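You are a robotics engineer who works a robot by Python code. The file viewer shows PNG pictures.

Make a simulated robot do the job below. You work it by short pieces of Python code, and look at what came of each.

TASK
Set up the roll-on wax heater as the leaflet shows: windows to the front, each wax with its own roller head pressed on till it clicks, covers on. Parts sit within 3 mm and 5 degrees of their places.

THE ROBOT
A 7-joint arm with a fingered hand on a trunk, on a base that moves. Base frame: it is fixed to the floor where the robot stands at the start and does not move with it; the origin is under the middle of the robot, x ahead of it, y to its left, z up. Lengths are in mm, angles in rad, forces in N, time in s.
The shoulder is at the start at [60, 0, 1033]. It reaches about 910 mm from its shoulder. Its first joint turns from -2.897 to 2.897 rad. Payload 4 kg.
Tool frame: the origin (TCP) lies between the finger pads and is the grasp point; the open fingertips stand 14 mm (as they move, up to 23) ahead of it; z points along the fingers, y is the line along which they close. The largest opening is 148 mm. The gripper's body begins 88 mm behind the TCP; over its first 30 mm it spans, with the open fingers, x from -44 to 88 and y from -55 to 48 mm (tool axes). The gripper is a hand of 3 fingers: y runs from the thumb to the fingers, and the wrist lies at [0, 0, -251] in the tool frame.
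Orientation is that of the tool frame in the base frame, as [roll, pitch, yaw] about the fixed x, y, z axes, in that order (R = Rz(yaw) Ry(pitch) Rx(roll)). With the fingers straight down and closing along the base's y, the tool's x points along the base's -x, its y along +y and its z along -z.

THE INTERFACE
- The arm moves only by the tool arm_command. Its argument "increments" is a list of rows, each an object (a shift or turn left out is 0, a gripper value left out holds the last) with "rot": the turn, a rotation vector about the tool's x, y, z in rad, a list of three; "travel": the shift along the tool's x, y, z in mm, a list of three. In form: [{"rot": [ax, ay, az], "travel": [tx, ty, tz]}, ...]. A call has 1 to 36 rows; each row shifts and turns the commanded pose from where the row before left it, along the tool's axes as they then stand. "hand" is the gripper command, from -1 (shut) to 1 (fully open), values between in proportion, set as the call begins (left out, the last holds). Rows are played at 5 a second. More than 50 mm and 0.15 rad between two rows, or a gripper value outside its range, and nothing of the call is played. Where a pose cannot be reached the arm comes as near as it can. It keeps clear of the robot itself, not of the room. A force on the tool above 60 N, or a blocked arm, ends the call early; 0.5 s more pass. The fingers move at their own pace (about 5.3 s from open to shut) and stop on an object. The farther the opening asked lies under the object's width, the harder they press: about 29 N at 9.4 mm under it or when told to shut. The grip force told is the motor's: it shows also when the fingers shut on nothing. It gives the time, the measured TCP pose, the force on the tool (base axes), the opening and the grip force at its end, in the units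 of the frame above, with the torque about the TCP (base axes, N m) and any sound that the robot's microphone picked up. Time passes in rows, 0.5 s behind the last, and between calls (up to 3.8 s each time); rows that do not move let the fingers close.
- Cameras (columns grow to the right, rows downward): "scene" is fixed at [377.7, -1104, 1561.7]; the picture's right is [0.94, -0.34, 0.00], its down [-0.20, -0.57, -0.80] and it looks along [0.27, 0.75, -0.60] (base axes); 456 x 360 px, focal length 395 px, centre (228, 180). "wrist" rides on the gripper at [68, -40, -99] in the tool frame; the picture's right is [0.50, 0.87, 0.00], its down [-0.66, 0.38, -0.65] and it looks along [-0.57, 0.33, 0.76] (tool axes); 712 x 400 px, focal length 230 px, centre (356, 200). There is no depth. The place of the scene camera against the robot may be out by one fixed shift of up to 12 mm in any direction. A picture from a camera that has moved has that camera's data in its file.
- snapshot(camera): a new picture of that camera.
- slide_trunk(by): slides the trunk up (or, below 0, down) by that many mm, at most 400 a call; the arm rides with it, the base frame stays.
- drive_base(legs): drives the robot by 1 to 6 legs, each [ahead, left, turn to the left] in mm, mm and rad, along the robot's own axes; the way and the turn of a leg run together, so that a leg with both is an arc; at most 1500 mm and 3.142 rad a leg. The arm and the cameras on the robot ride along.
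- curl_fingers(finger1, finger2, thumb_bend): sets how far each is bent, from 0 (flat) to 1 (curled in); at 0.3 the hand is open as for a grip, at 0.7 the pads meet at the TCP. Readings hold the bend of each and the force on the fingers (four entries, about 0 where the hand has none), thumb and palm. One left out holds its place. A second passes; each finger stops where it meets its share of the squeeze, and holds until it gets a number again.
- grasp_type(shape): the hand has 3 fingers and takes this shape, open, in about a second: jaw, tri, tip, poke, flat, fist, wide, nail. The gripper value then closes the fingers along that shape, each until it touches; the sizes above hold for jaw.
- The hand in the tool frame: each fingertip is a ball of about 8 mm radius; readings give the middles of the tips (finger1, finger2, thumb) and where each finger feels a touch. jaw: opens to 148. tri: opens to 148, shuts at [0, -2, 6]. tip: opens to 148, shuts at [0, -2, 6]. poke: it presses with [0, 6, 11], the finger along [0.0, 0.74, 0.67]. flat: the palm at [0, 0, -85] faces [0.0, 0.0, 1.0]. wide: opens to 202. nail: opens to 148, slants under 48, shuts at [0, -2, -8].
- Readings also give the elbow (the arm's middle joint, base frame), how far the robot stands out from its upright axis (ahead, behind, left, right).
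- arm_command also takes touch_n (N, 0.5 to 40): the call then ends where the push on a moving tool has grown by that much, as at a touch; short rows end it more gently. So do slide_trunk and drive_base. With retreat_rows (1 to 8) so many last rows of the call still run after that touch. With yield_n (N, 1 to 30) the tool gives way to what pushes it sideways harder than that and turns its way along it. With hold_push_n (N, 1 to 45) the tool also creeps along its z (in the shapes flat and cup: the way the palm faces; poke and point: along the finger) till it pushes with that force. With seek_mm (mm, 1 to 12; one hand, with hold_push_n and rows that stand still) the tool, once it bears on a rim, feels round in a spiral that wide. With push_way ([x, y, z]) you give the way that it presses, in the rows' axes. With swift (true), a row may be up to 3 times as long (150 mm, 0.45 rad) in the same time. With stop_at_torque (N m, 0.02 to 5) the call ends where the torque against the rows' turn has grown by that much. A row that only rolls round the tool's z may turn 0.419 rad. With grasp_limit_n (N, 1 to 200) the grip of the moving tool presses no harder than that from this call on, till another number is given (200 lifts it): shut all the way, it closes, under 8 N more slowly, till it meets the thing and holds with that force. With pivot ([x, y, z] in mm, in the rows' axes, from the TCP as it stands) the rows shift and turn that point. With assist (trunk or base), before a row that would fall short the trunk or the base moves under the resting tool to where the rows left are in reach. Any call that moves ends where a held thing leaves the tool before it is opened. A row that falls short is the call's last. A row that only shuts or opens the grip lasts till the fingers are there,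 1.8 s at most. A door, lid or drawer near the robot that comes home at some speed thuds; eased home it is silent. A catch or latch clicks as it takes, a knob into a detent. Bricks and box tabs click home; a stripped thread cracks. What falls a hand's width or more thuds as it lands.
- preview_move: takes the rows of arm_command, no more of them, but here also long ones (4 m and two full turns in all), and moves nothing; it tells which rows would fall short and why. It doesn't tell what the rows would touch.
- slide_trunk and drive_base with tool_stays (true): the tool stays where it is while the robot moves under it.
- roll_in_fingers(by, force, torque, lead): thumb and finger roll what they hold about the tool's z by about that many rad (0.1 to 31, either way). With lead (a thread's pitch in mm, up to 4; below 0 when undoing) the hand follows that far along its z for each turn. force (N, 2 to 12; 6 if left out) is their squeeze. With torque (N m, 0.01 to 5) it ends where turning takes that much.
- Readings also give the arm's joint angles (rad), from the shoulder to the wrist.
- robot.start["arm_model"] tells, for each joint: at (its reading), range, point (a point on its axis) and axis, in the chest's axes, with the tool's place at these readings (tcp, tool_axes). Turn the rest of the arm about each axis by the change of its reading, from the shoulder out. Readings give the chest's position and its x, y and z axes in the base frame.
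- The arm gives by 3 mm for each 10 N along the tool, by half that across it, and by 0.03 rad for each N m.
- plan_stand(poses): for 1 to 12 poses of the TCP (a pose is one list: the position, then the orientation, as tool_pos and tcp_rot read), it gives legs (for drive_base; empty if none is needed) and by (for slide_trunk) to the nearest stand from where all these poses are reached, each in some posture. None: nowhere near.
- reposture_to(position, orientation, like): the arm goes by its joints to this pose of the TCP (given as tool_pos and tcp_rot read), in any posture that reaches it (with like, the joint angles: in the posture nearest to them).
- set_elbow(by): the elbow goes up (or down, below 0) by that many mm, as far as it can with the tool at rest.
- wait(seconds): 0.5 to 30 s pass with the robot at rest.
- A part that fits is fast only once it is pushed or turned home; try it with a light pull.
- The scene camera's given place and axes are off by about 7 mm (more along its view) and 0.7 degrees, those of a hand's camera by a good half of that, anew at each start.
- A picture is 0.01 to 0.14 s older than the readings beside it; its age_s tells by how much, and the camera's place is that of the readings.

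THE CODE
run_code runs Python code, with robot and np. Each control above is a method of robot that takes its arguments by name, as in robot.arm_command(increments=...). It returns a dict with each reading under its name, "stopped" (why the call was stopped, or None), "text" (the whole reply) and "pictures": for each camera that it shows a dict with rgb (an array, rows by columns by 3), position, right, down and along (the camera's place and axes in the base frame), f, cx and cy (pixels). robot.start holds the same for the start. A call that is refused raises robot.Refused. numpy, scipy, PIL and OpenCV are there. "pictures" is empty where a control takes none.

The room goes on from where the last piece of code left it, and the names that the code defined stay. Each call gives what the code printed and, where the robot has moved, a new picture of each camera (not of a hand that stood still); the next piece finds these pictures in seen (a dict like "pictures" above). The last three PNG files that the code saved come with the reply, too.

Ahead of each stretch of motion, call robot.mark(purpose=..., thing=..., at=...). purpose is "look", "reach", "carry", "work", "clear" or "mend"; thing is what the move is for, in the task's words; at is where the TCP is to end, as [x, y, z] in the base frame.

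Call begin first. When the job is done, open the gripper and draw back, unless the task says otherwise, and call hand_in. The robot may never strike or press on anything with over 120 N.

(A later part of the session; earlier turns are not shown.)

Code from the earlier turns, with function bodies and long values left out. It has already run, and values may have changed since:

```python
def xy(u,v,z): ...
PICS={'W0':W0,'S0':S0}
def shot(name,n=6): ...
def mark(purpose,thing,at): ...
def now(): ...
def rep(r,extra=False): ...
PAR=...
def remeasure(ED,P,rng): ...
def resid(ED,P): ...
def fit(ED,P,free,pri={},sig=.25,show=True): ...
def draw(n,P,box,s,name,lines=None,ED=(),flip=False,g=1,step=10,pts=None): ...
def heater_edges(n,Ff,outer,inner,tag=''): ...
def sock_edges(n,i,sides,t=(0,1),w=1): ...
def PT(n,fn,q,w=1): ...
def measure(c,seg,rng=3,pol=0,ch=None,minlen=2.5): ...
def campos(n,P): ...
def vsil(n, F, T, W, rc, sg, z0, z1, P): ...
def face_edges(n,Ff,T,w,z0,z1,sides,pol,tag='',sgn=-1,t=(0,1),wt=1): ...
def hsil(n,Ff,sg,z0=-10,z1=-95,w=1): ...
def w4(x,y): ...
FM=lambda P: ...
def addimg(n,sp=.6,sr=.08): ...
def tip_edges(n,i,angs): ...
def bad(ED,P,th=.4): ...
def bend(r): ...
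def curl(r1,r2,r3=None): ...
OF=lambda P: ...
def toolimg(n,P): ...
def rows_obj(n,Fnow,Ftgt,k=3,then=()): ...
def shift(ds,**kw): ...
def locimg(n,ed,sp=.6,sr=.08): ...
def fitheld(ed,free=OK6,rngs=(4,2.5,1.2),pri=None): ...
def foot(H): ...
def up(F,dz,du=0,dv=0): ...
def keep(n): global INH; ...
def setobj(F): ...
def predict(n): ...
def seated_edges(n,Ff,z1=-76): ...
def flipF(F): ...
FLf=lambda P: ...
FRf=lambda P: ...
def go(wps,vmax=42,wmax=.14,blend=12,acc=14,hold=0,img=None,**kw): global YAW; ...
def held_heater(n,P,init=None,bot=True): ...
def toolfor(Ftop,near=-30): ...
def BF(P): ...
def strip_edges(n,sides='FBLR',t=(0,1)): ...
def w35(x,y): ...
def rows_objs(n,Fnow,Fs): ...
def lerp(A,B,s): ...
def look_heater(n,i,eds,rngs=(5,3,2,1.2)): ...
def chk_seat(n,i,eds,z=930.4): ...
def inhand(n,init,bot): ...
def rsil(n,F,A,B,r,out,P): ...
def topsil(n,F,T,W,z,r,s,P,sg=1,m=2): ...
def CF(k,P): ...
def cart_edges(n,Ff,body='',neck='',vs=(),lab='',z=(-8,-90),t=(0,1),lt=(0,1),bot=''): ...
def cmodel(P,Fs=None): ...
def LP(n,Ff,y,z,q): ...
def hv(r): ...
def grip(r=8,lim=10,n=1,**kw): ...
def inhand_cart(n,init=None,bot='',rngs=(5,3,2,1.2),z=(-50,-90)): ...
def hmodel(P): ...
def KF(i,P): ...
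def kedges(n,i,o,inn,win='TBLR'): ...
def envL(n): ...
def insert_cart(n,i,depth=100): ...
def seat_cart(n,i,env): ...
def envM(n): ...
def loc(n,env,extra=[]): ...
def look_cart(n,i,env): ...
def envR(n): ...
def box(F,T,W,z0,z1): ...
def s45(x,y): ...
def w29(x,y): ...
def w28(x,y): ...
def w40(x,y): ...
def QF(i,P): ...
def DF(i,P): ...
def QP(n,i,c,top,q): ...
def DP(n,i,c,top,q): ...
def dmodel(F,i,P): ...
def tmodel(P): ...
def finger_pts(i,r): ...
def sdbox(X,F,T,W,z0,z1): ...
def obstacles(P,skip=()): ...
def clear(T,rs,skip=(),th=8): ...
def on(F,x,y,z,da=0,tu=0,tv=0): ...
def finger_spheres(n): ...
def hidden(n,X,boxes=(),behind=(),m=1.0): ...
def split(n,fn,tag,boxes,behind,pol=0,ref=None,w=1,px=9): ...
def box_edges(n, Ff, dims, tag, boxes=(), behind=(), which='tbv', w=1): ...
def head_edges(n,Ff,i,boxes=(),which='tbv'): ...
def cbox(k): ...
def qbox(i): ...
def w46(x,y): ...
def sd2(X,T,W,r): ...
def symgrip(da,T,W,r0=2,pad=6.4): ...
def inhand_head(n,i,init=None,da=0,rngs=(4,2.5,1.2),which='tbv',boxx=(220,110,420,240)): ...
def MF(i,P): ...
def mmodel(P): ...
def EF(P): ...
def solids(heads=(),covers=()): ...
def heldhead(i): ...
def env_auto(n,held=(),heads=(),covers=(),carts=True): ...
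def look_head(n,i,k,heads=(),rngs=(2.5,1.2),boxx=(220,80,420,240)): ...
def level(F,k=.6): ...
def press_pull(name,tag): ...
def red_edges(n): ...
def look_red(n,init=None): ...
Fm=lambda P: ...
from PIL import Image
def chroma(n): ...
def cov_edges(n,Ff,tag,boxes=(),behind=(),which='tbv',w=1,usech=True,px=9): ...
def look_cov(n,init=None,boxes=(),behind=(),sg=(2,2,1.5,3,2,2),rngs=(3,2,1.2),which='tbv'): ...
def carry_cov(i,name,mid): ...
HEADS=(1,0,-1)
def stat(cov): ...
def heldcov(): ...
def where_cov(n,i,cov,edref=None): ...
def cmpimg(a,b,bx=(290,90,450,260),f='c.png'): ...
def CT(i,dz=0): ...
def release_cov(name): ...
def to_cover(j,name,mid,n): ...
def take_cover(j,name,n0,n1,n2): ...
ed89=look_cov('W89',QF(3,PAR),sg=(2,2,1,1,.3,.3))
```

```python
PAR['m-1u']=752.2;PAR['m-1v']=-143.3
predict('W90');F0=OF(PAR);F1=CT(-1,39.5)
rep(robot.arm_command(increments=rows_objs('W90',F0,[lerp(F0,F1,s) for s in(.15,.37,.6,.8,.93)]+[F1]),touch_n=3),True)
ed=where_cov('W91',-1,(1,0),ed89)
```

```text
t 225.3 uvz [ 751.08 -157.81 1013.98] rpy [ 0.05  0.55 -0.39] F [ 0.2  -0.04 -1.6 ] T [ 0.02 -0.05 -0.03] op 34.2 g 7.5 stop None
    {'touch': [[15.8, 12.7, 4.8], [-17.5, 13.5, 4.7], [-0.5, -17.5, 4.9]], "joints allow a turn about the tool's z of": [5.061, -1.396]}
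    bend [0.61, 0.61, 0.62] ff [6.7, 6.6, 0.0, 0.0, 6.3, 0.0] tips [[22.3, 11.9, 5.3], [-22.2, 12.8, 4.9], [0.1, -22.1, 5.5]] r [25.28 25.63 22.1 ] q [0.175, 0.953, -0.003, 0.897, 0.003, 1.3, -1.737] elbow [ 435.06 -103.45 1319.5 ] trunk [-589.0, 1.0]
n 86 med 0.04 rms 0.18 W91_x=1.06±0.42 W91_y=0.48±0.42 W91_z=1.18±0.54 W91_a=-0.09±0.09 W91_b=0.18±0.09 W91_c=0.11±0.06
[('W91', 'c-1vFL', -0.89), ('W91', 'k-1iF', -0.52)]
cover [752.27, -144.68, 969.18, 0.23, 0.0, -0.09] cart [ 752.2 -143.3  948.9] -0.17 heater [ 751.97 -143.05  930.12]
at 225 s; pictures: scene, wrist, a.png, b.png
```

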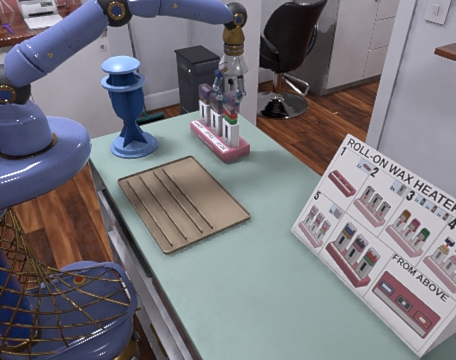

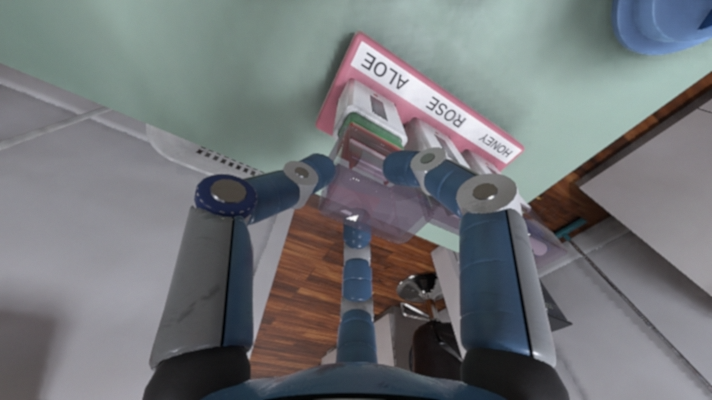

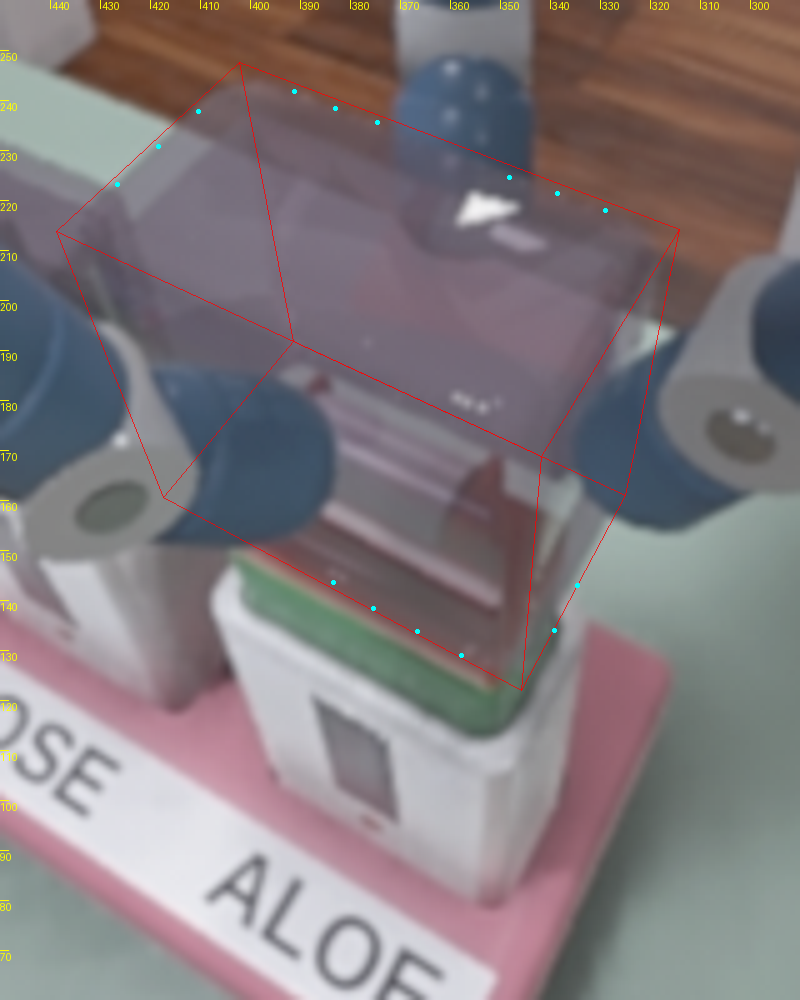

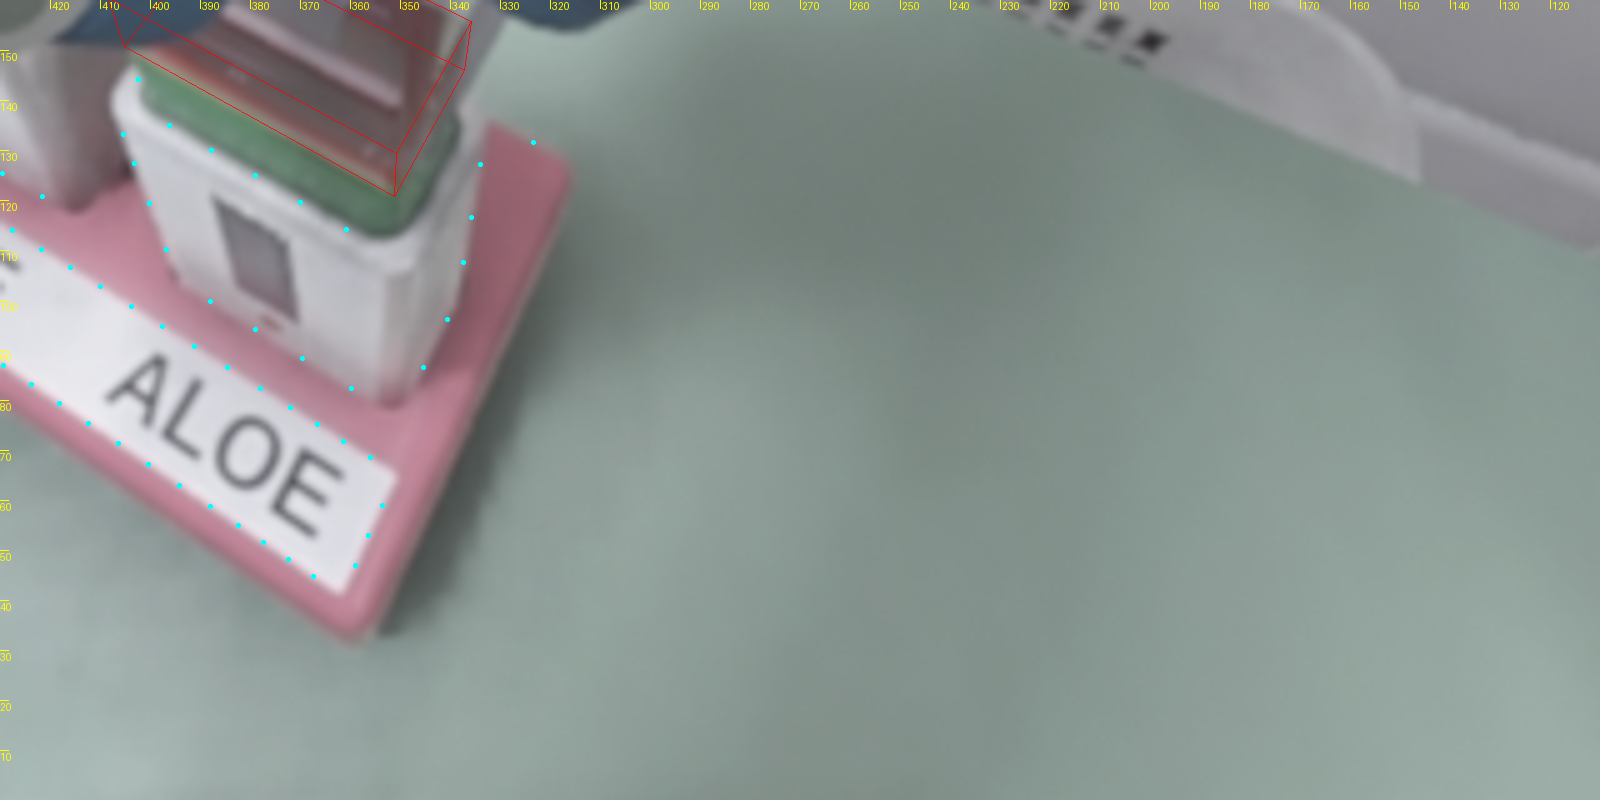

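```python
r=shift([(-.2,1.0,-.7),(0,0,-2),(0,0,-2),(0,0,-2.5)]+[(0,0,-3.3)]*8+[(0,0,-1.5)]*6,touch_n=3.5)
ed=where_cov('W92',-1,(1,0),ed89)
```

```text
t 229.4 uvz [ 749.95 -156.03  976.38] rpy [ 0.14  0.43 -0.36] F [ 0.1  -0.02  1.1 ] T [ 0.03 -0.04  0.02] op 35.3 g 7.8 stop stopped in row 18: the force on the tool changed by as much as was asked; the commanded pose now lies on the row's line, as far along as the tool got
    {'touch': [[17.1, 13.2, 5.2], [-16.8, 12.5, 5.1], [0.3, -15.8, 4.8]], "joints allow a turn about the tool's z of": [5.061, -1.396], 'stopped in row 18': "the force on the tool changed by as much as was asked; the commanded pose now lies on the row's line, as far along as the tool got"}
    bend [0.61, 0.61, 0.62] ff [6.8, 7.2, 0.0, 0.0, 5.9, 0.0] tips [[21.9, 12.4, 5.7], [-22.2, 12.8, 4.9], [-0.2, -21.8, 5.1]] r [25.17 25.63 21.8 ] q [0.175, 0.981, 0.0, 0.96, 0.0, 1.208, -1.733] elbow [ 442.26 -105.2  1311.2 ] trunk [-589.0, 1.0]
n 75 med 0.02 rms 0.1 W92_x=-0.17±0.44 W92_y=-0.13±0.41 W92_z=-0.09±0.63 W92_a=-0.08±0.10 W92_b=-0.02±0.10 W92_c=0.03±0.06
[]
cover [750.58, -143.5, 930.58, 0.18, 0.11, -0.41] cart [ 752.2 -143.3  948.9] -0.17 heater [ 751.97 -143.05  930.12]
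at 229 s; pictures: scene, wrist, a.png, b.png
```

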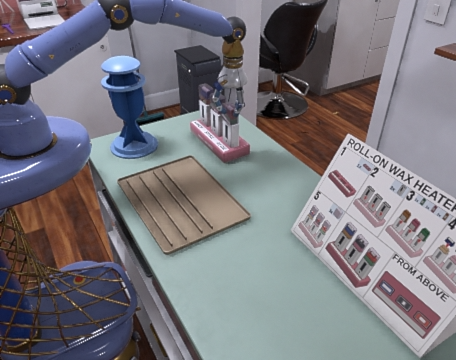

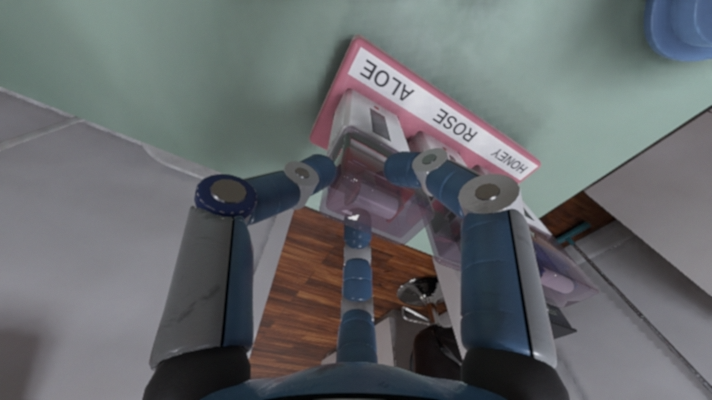

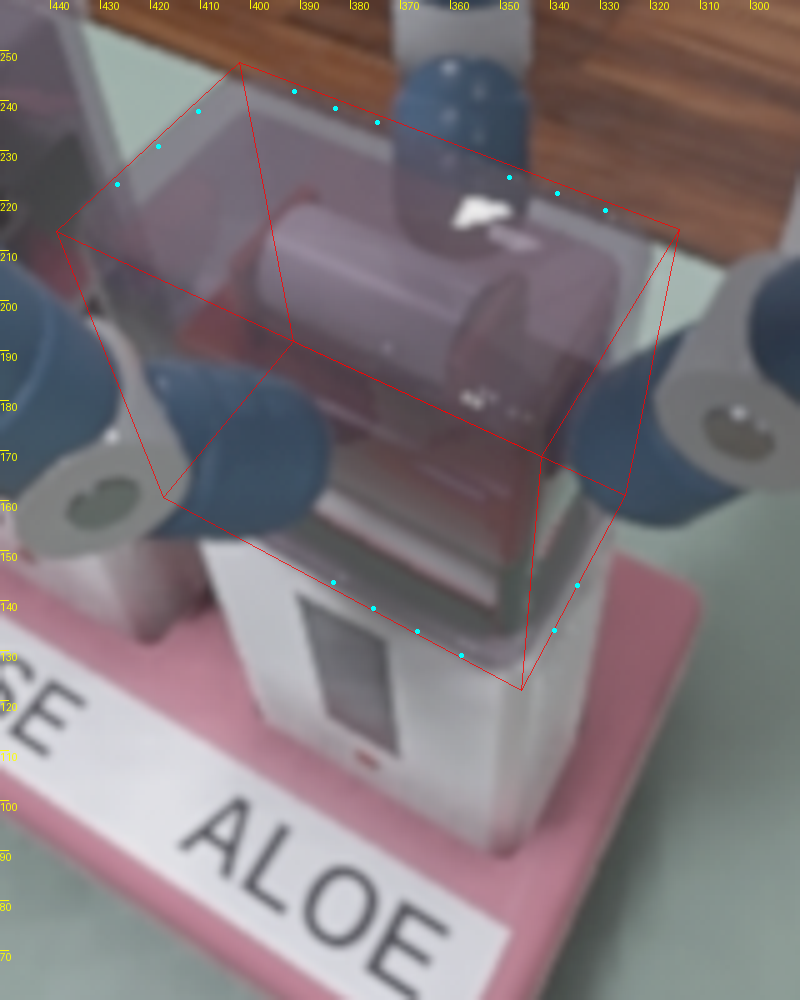

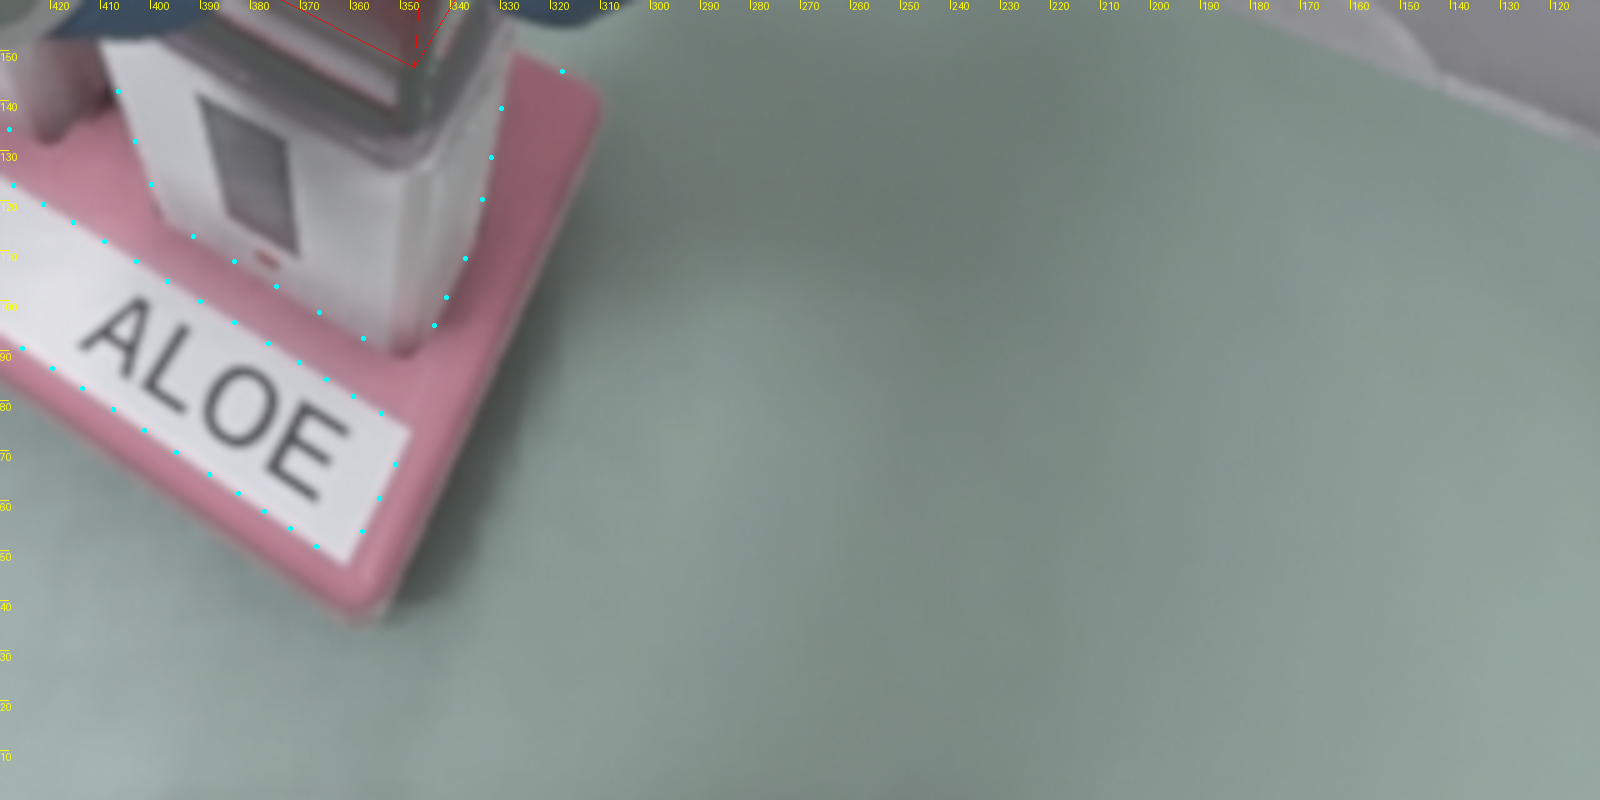

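```python
p,R=now();mark('work','third cover',xy(p[0],p[1],p[2]-1))
r=shift([(.5,0,-.2)]+[(0,0,-1.3)]*3,touch_n=8)
ed=where_cov('W93',-1,(1,0),ed89)
```

```text
t 230.5 uvz [ 749.68 -158.14  976.21] rpy [ 0.02  0.34 -0.42] F [-0.67 -0.78  8.9 ] T [0.04 0.   0.  ] op 35.1 g 8.4 stop None
    {'touch': [[16.8, 12.9, 4.8], [-16.5, 12.7, 4.9], [-0.2, -16.0, 5.0]], "joints allow a turn about the tool's z of": [5.061, -1.396]}
    bend [0.61, 0.61, 0.62] ff [7.5, 7.8, 0.0, 0.0, 6.3, 0.0] tips [[21.9, 12.4, 5.7], [-21.7, 13.1, 5.5], [-0.2, -21.8, 5.1]] r [25.17 25.35 21.8 ] q [0.175, 0.988, 0.0, 0.951, 0.0, 1.208, -1.733] elbow [ 441.32 -103.79 1309.4 ] trunk [-589.0, 1.0]
n 76 med 0.02 rms 0.11 W93_x=0.75±0.44 W93_y=1.45±0.41 W93_z=-0.39±0.64 W93_a=-0.01±0.10 W93_b=-0.08±0.10 W93_c=0.04±0.06
[('W93', 'k-1vBR', 0.5)]
cover [751.44, -143.93, 930.21, 0.14, 0.06, -0.56] cart [ 752.2 -143.3  948.9] -0.17 heater [ 751.97 -143.05  930.12]
at 231 s; pictures: scene, wrist, a.png, b.png
```

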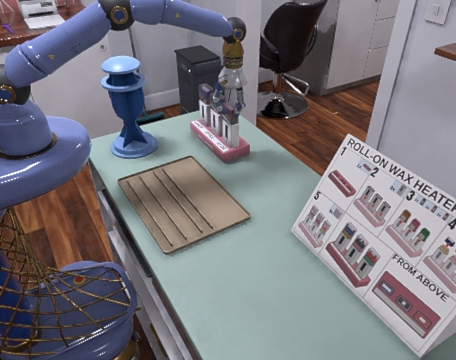

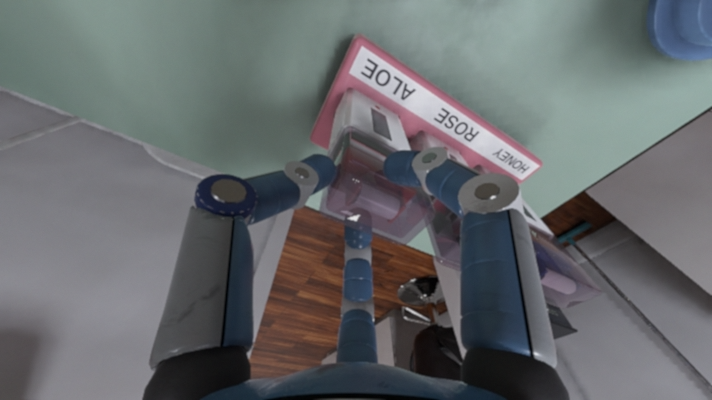

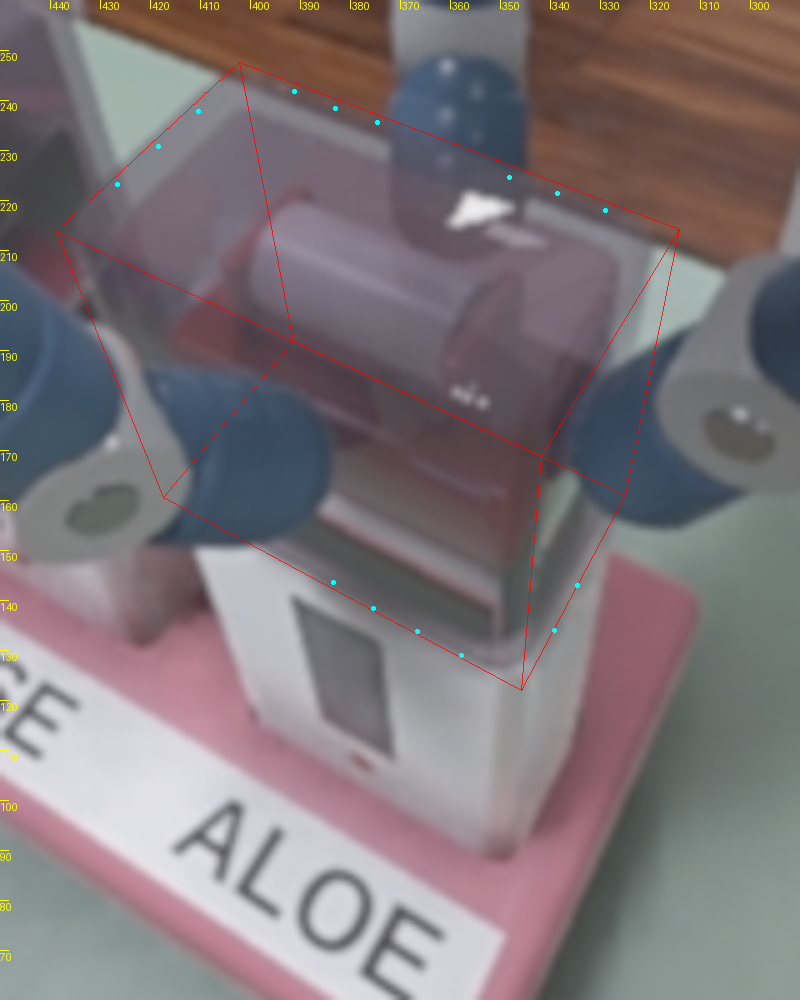

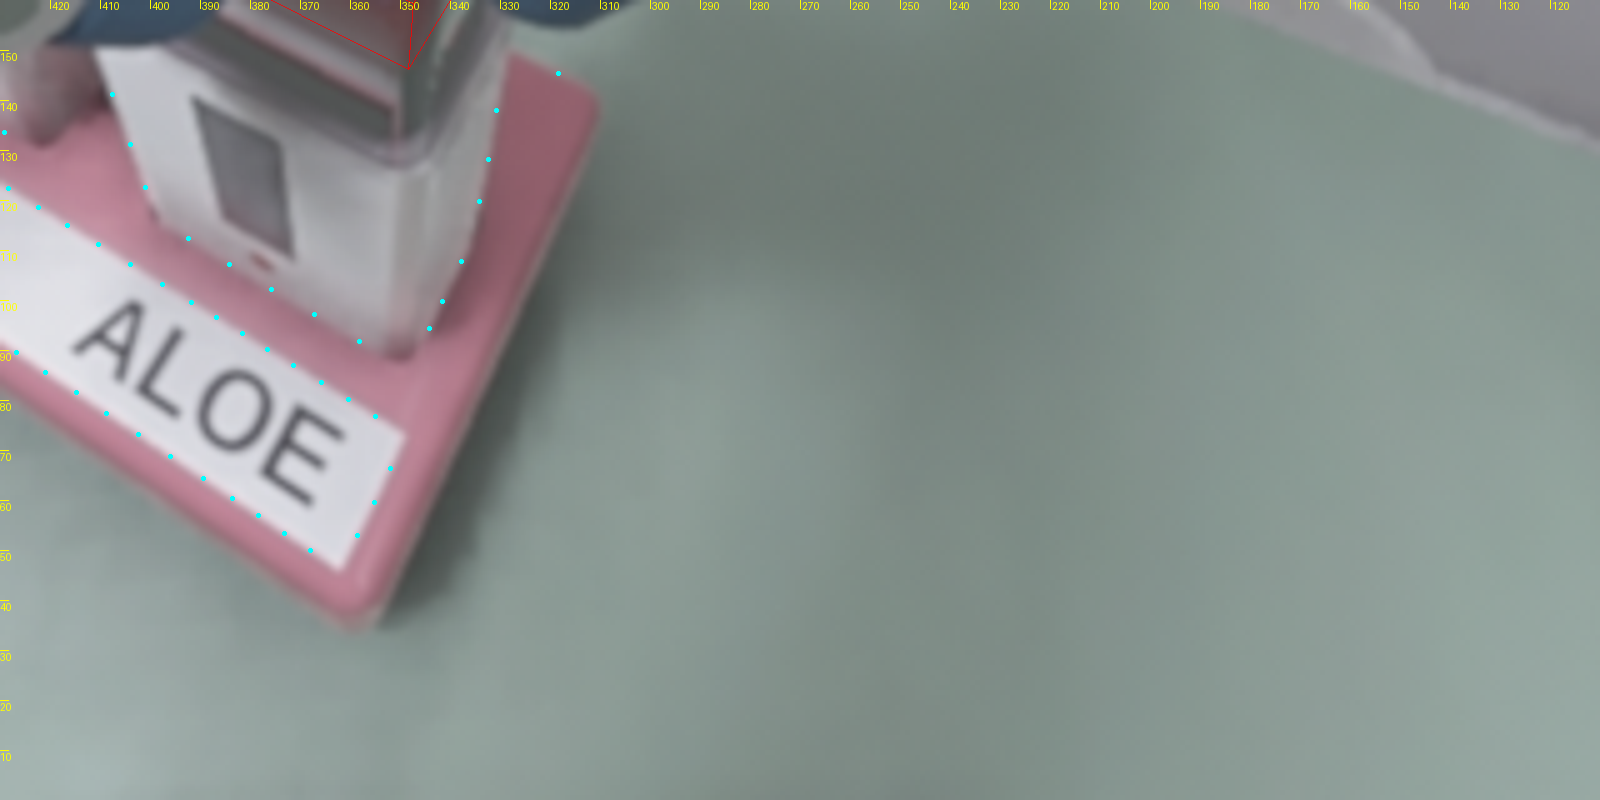

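```python
mark('clear','third cover',xy(635,-160,1060))
r=shift([(0,0,2),(0,0,0),(0,0,0)],hand=hv(36),grasp_limit_n=8)
T_=np.array(r['fingertips']);assert np.hypot(T_[:,0],T_[:,1]).min()>28 and max(r['finger forces'])<.8
shot('W94');p,R=now()
r=go([(p[0],p[1],1040,0,0,0),(635,-160,1060,0)],blend=12,vmax=34,hand=1)
shot('W95')
Image.fromarray(PICS['W95']['rgb'][110:300,230:480][::-1,::-1]).resize((1500,1140),Image.LANCZOS).save('a.png')
Image.fromarray(PICS['sW95']['rgb'][70:175,170:275]).resize((1050,1050),Image.LANCZOS).save('b.png')
Image.fromarray(PICS['sW95']['rgb']).resize((1368,1080),Image.LANCZOS).save('c.png')
```

```text
t 231.6 uvz [ 750.5  -156.19  974.38] rpy [ 0.08  0.49 -0.3 ] F [-0.04 -0.71 -0.1 ] T [ 0.02 -0.02  0.  ] op 55.2 g 0.1 stop None
    {'mean force': [-0.13, -0.24, 1.19], "joints allow a turn about the tool's z of": [5.061, -1.396]}
    bend [0.55, 0.56, 0.56] ff [0.0, 0.1, 0.0, 0.0, 0.0, 0.1] tips [[31.4, 18.8, 5.1], [-29.3, 18.0, 5.1], [0.1, -33.6, 6.3]] r [36.6  34.39 33.6 ] q [0.175, 0.991, 0.0, 0.951, 0.0, 1.206, -1.733] elbow [ 444.48 -105.85 1306.8 ] trunk [-589.0, 1.0]
t 233.7 uvz [ 634.94 -160.26 1058.61] rpy [ 0.05  0.19 -0.38] F [ 0.2  -0.55  1.  ] T [ 0.05 -0.01 -0.01] op 148.0 g 0.1 stop None
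    {"joints allow a turn about the tool's z of": [5.411, -1.92]}
    bend [0.3, 0.3, 0.3] ff [0.0, 0.1, 0.0, 0.0, 0.0, 0.1] tips [[71.3, 41.3, 6.0], [-71.4, 40.1, 5.5], [0.0, -82.3, 6.3]] r [82.4  81.89 82.3 ] q [0.229, 0.515, 0.012, 1.543, -0.007, 1.087, -1.773] elbow [ 338.4   -96.27 1430.9 ] trunk [-589.0, 1.0]
at 234 s; pictures: scene, wrist, a.png, b.png, c.png
```

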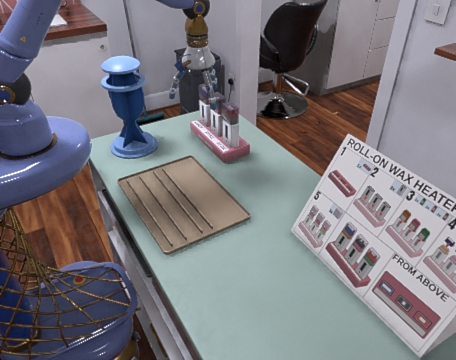

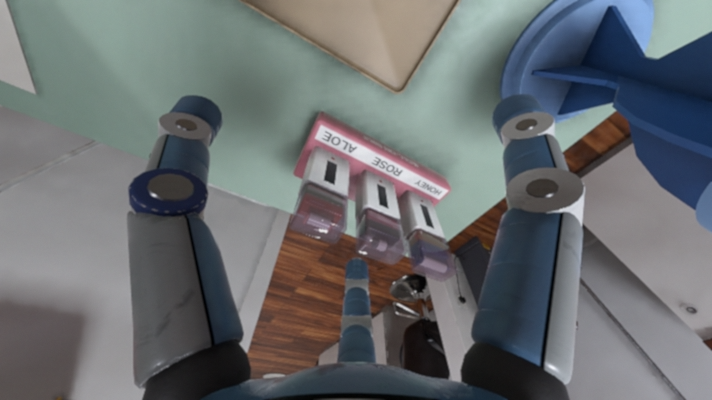

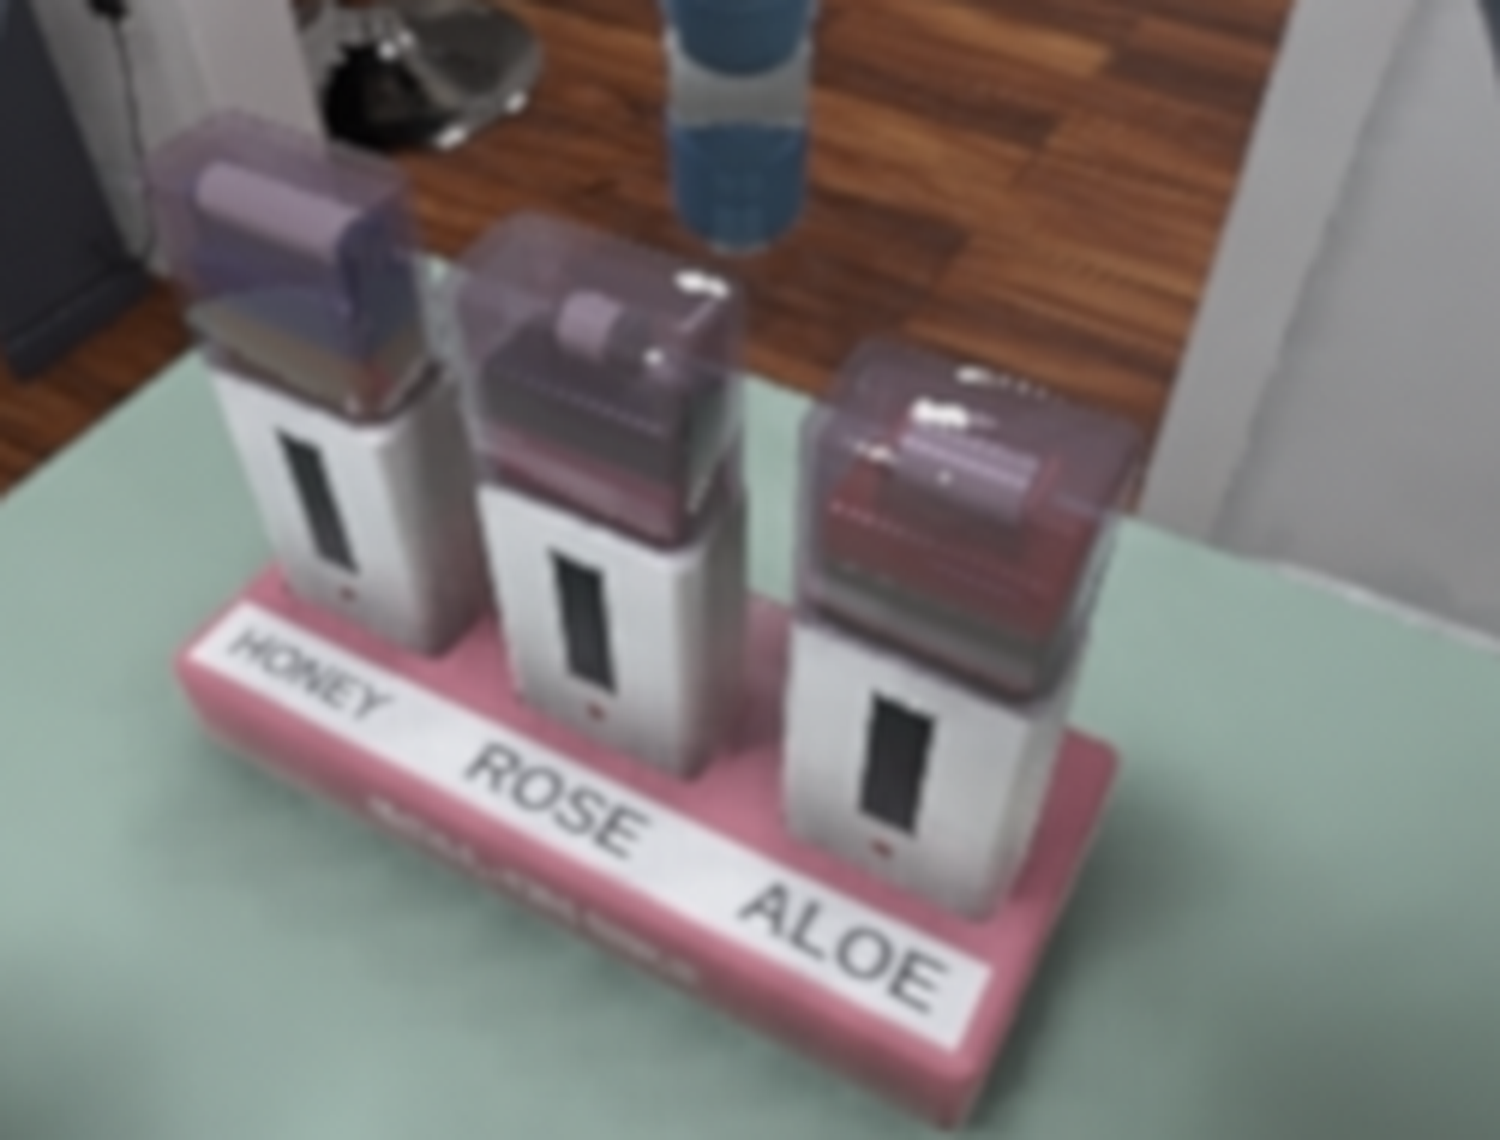

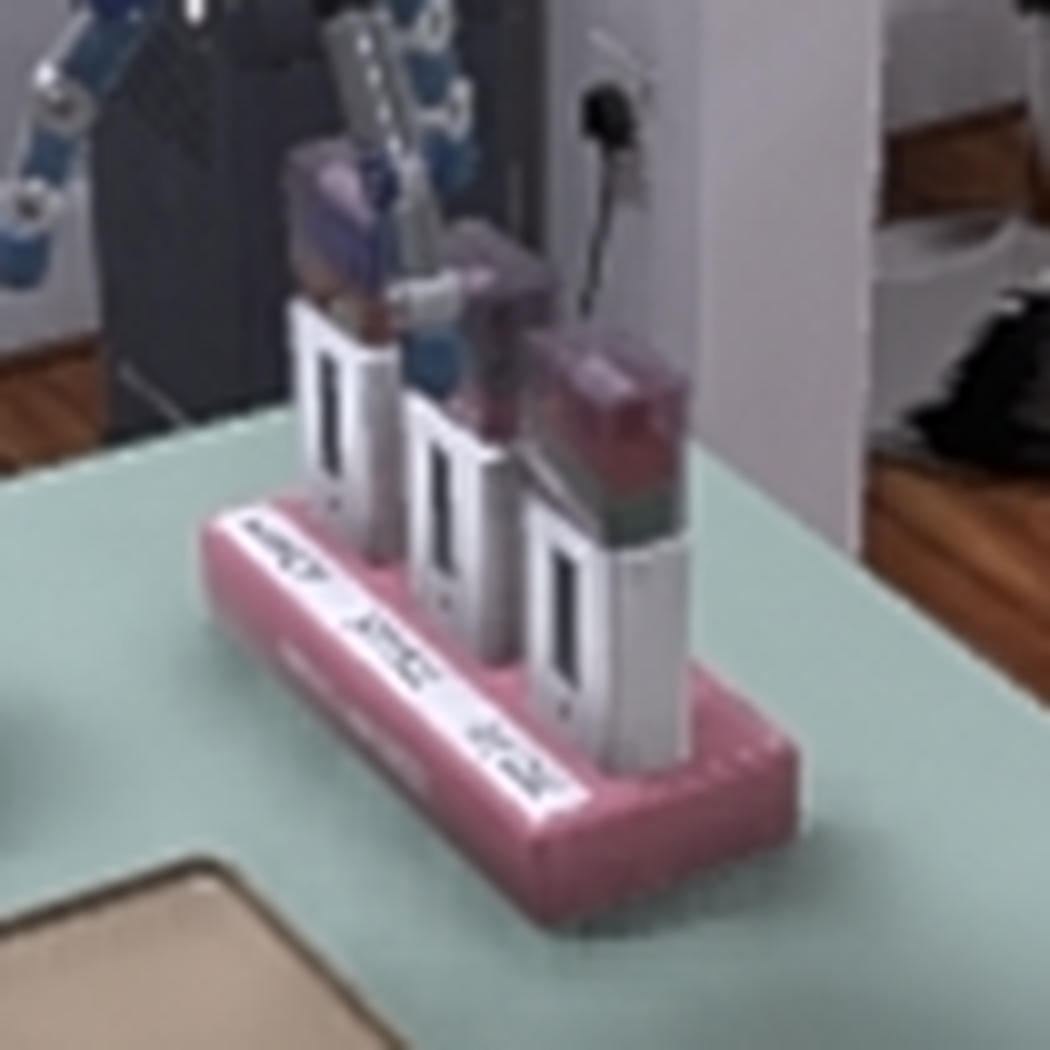

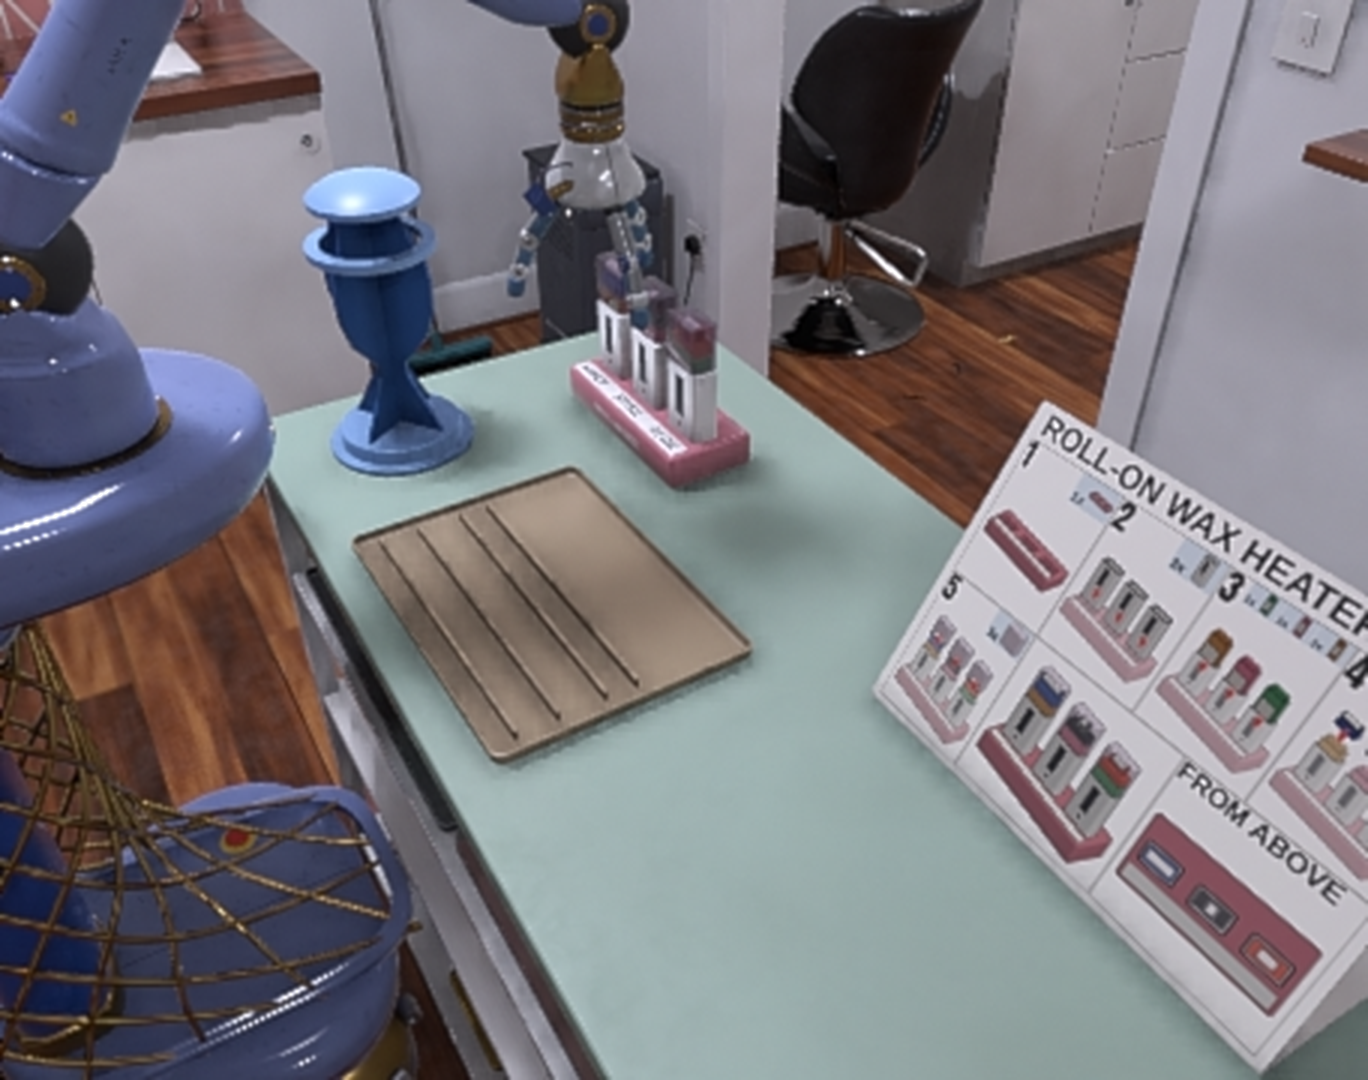

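```python
ed=loc('W95',lambda n:env_auto(n,(),HEADS,(1,0,-1)))
L=sum([box(up(KF(i,PAR),1),PAR['qT'],PAR['qW'],0,PAR['qH']) for i in(1,0,-1)],[])
draw('W95',PAR,(280,150,465,290),8,'a.png',L,(),flip=True,g=.8)
L=sum([dmodel(MF(i,PAR),2-i,PAR) for i in(1,0,-1)],[])
draw('W95',PAR,(280,150,465,290),8,'b.png',L,(),flip=True,g=.8)
A=robot.start['pictures']['scene']['rgb'];B=PICS['sW95']['rgb']
Image.fromarray(np.hstack([A,B]).astype(np.uint8)).resize((1824,720),Image.LANCZOS).save('c.png')
```

```text
n 69 med 0.06 rms 0.09 W95_x=-0.23±0.60 W95_y=0.75±0.55 W95_z=-0.28±0.70 W95_a=-0.00±0.09 W95_b=0.01±0.10 W95_c=0.07±0.08
[]
at 234 s; pictures: a.png, b.png, c.png
```

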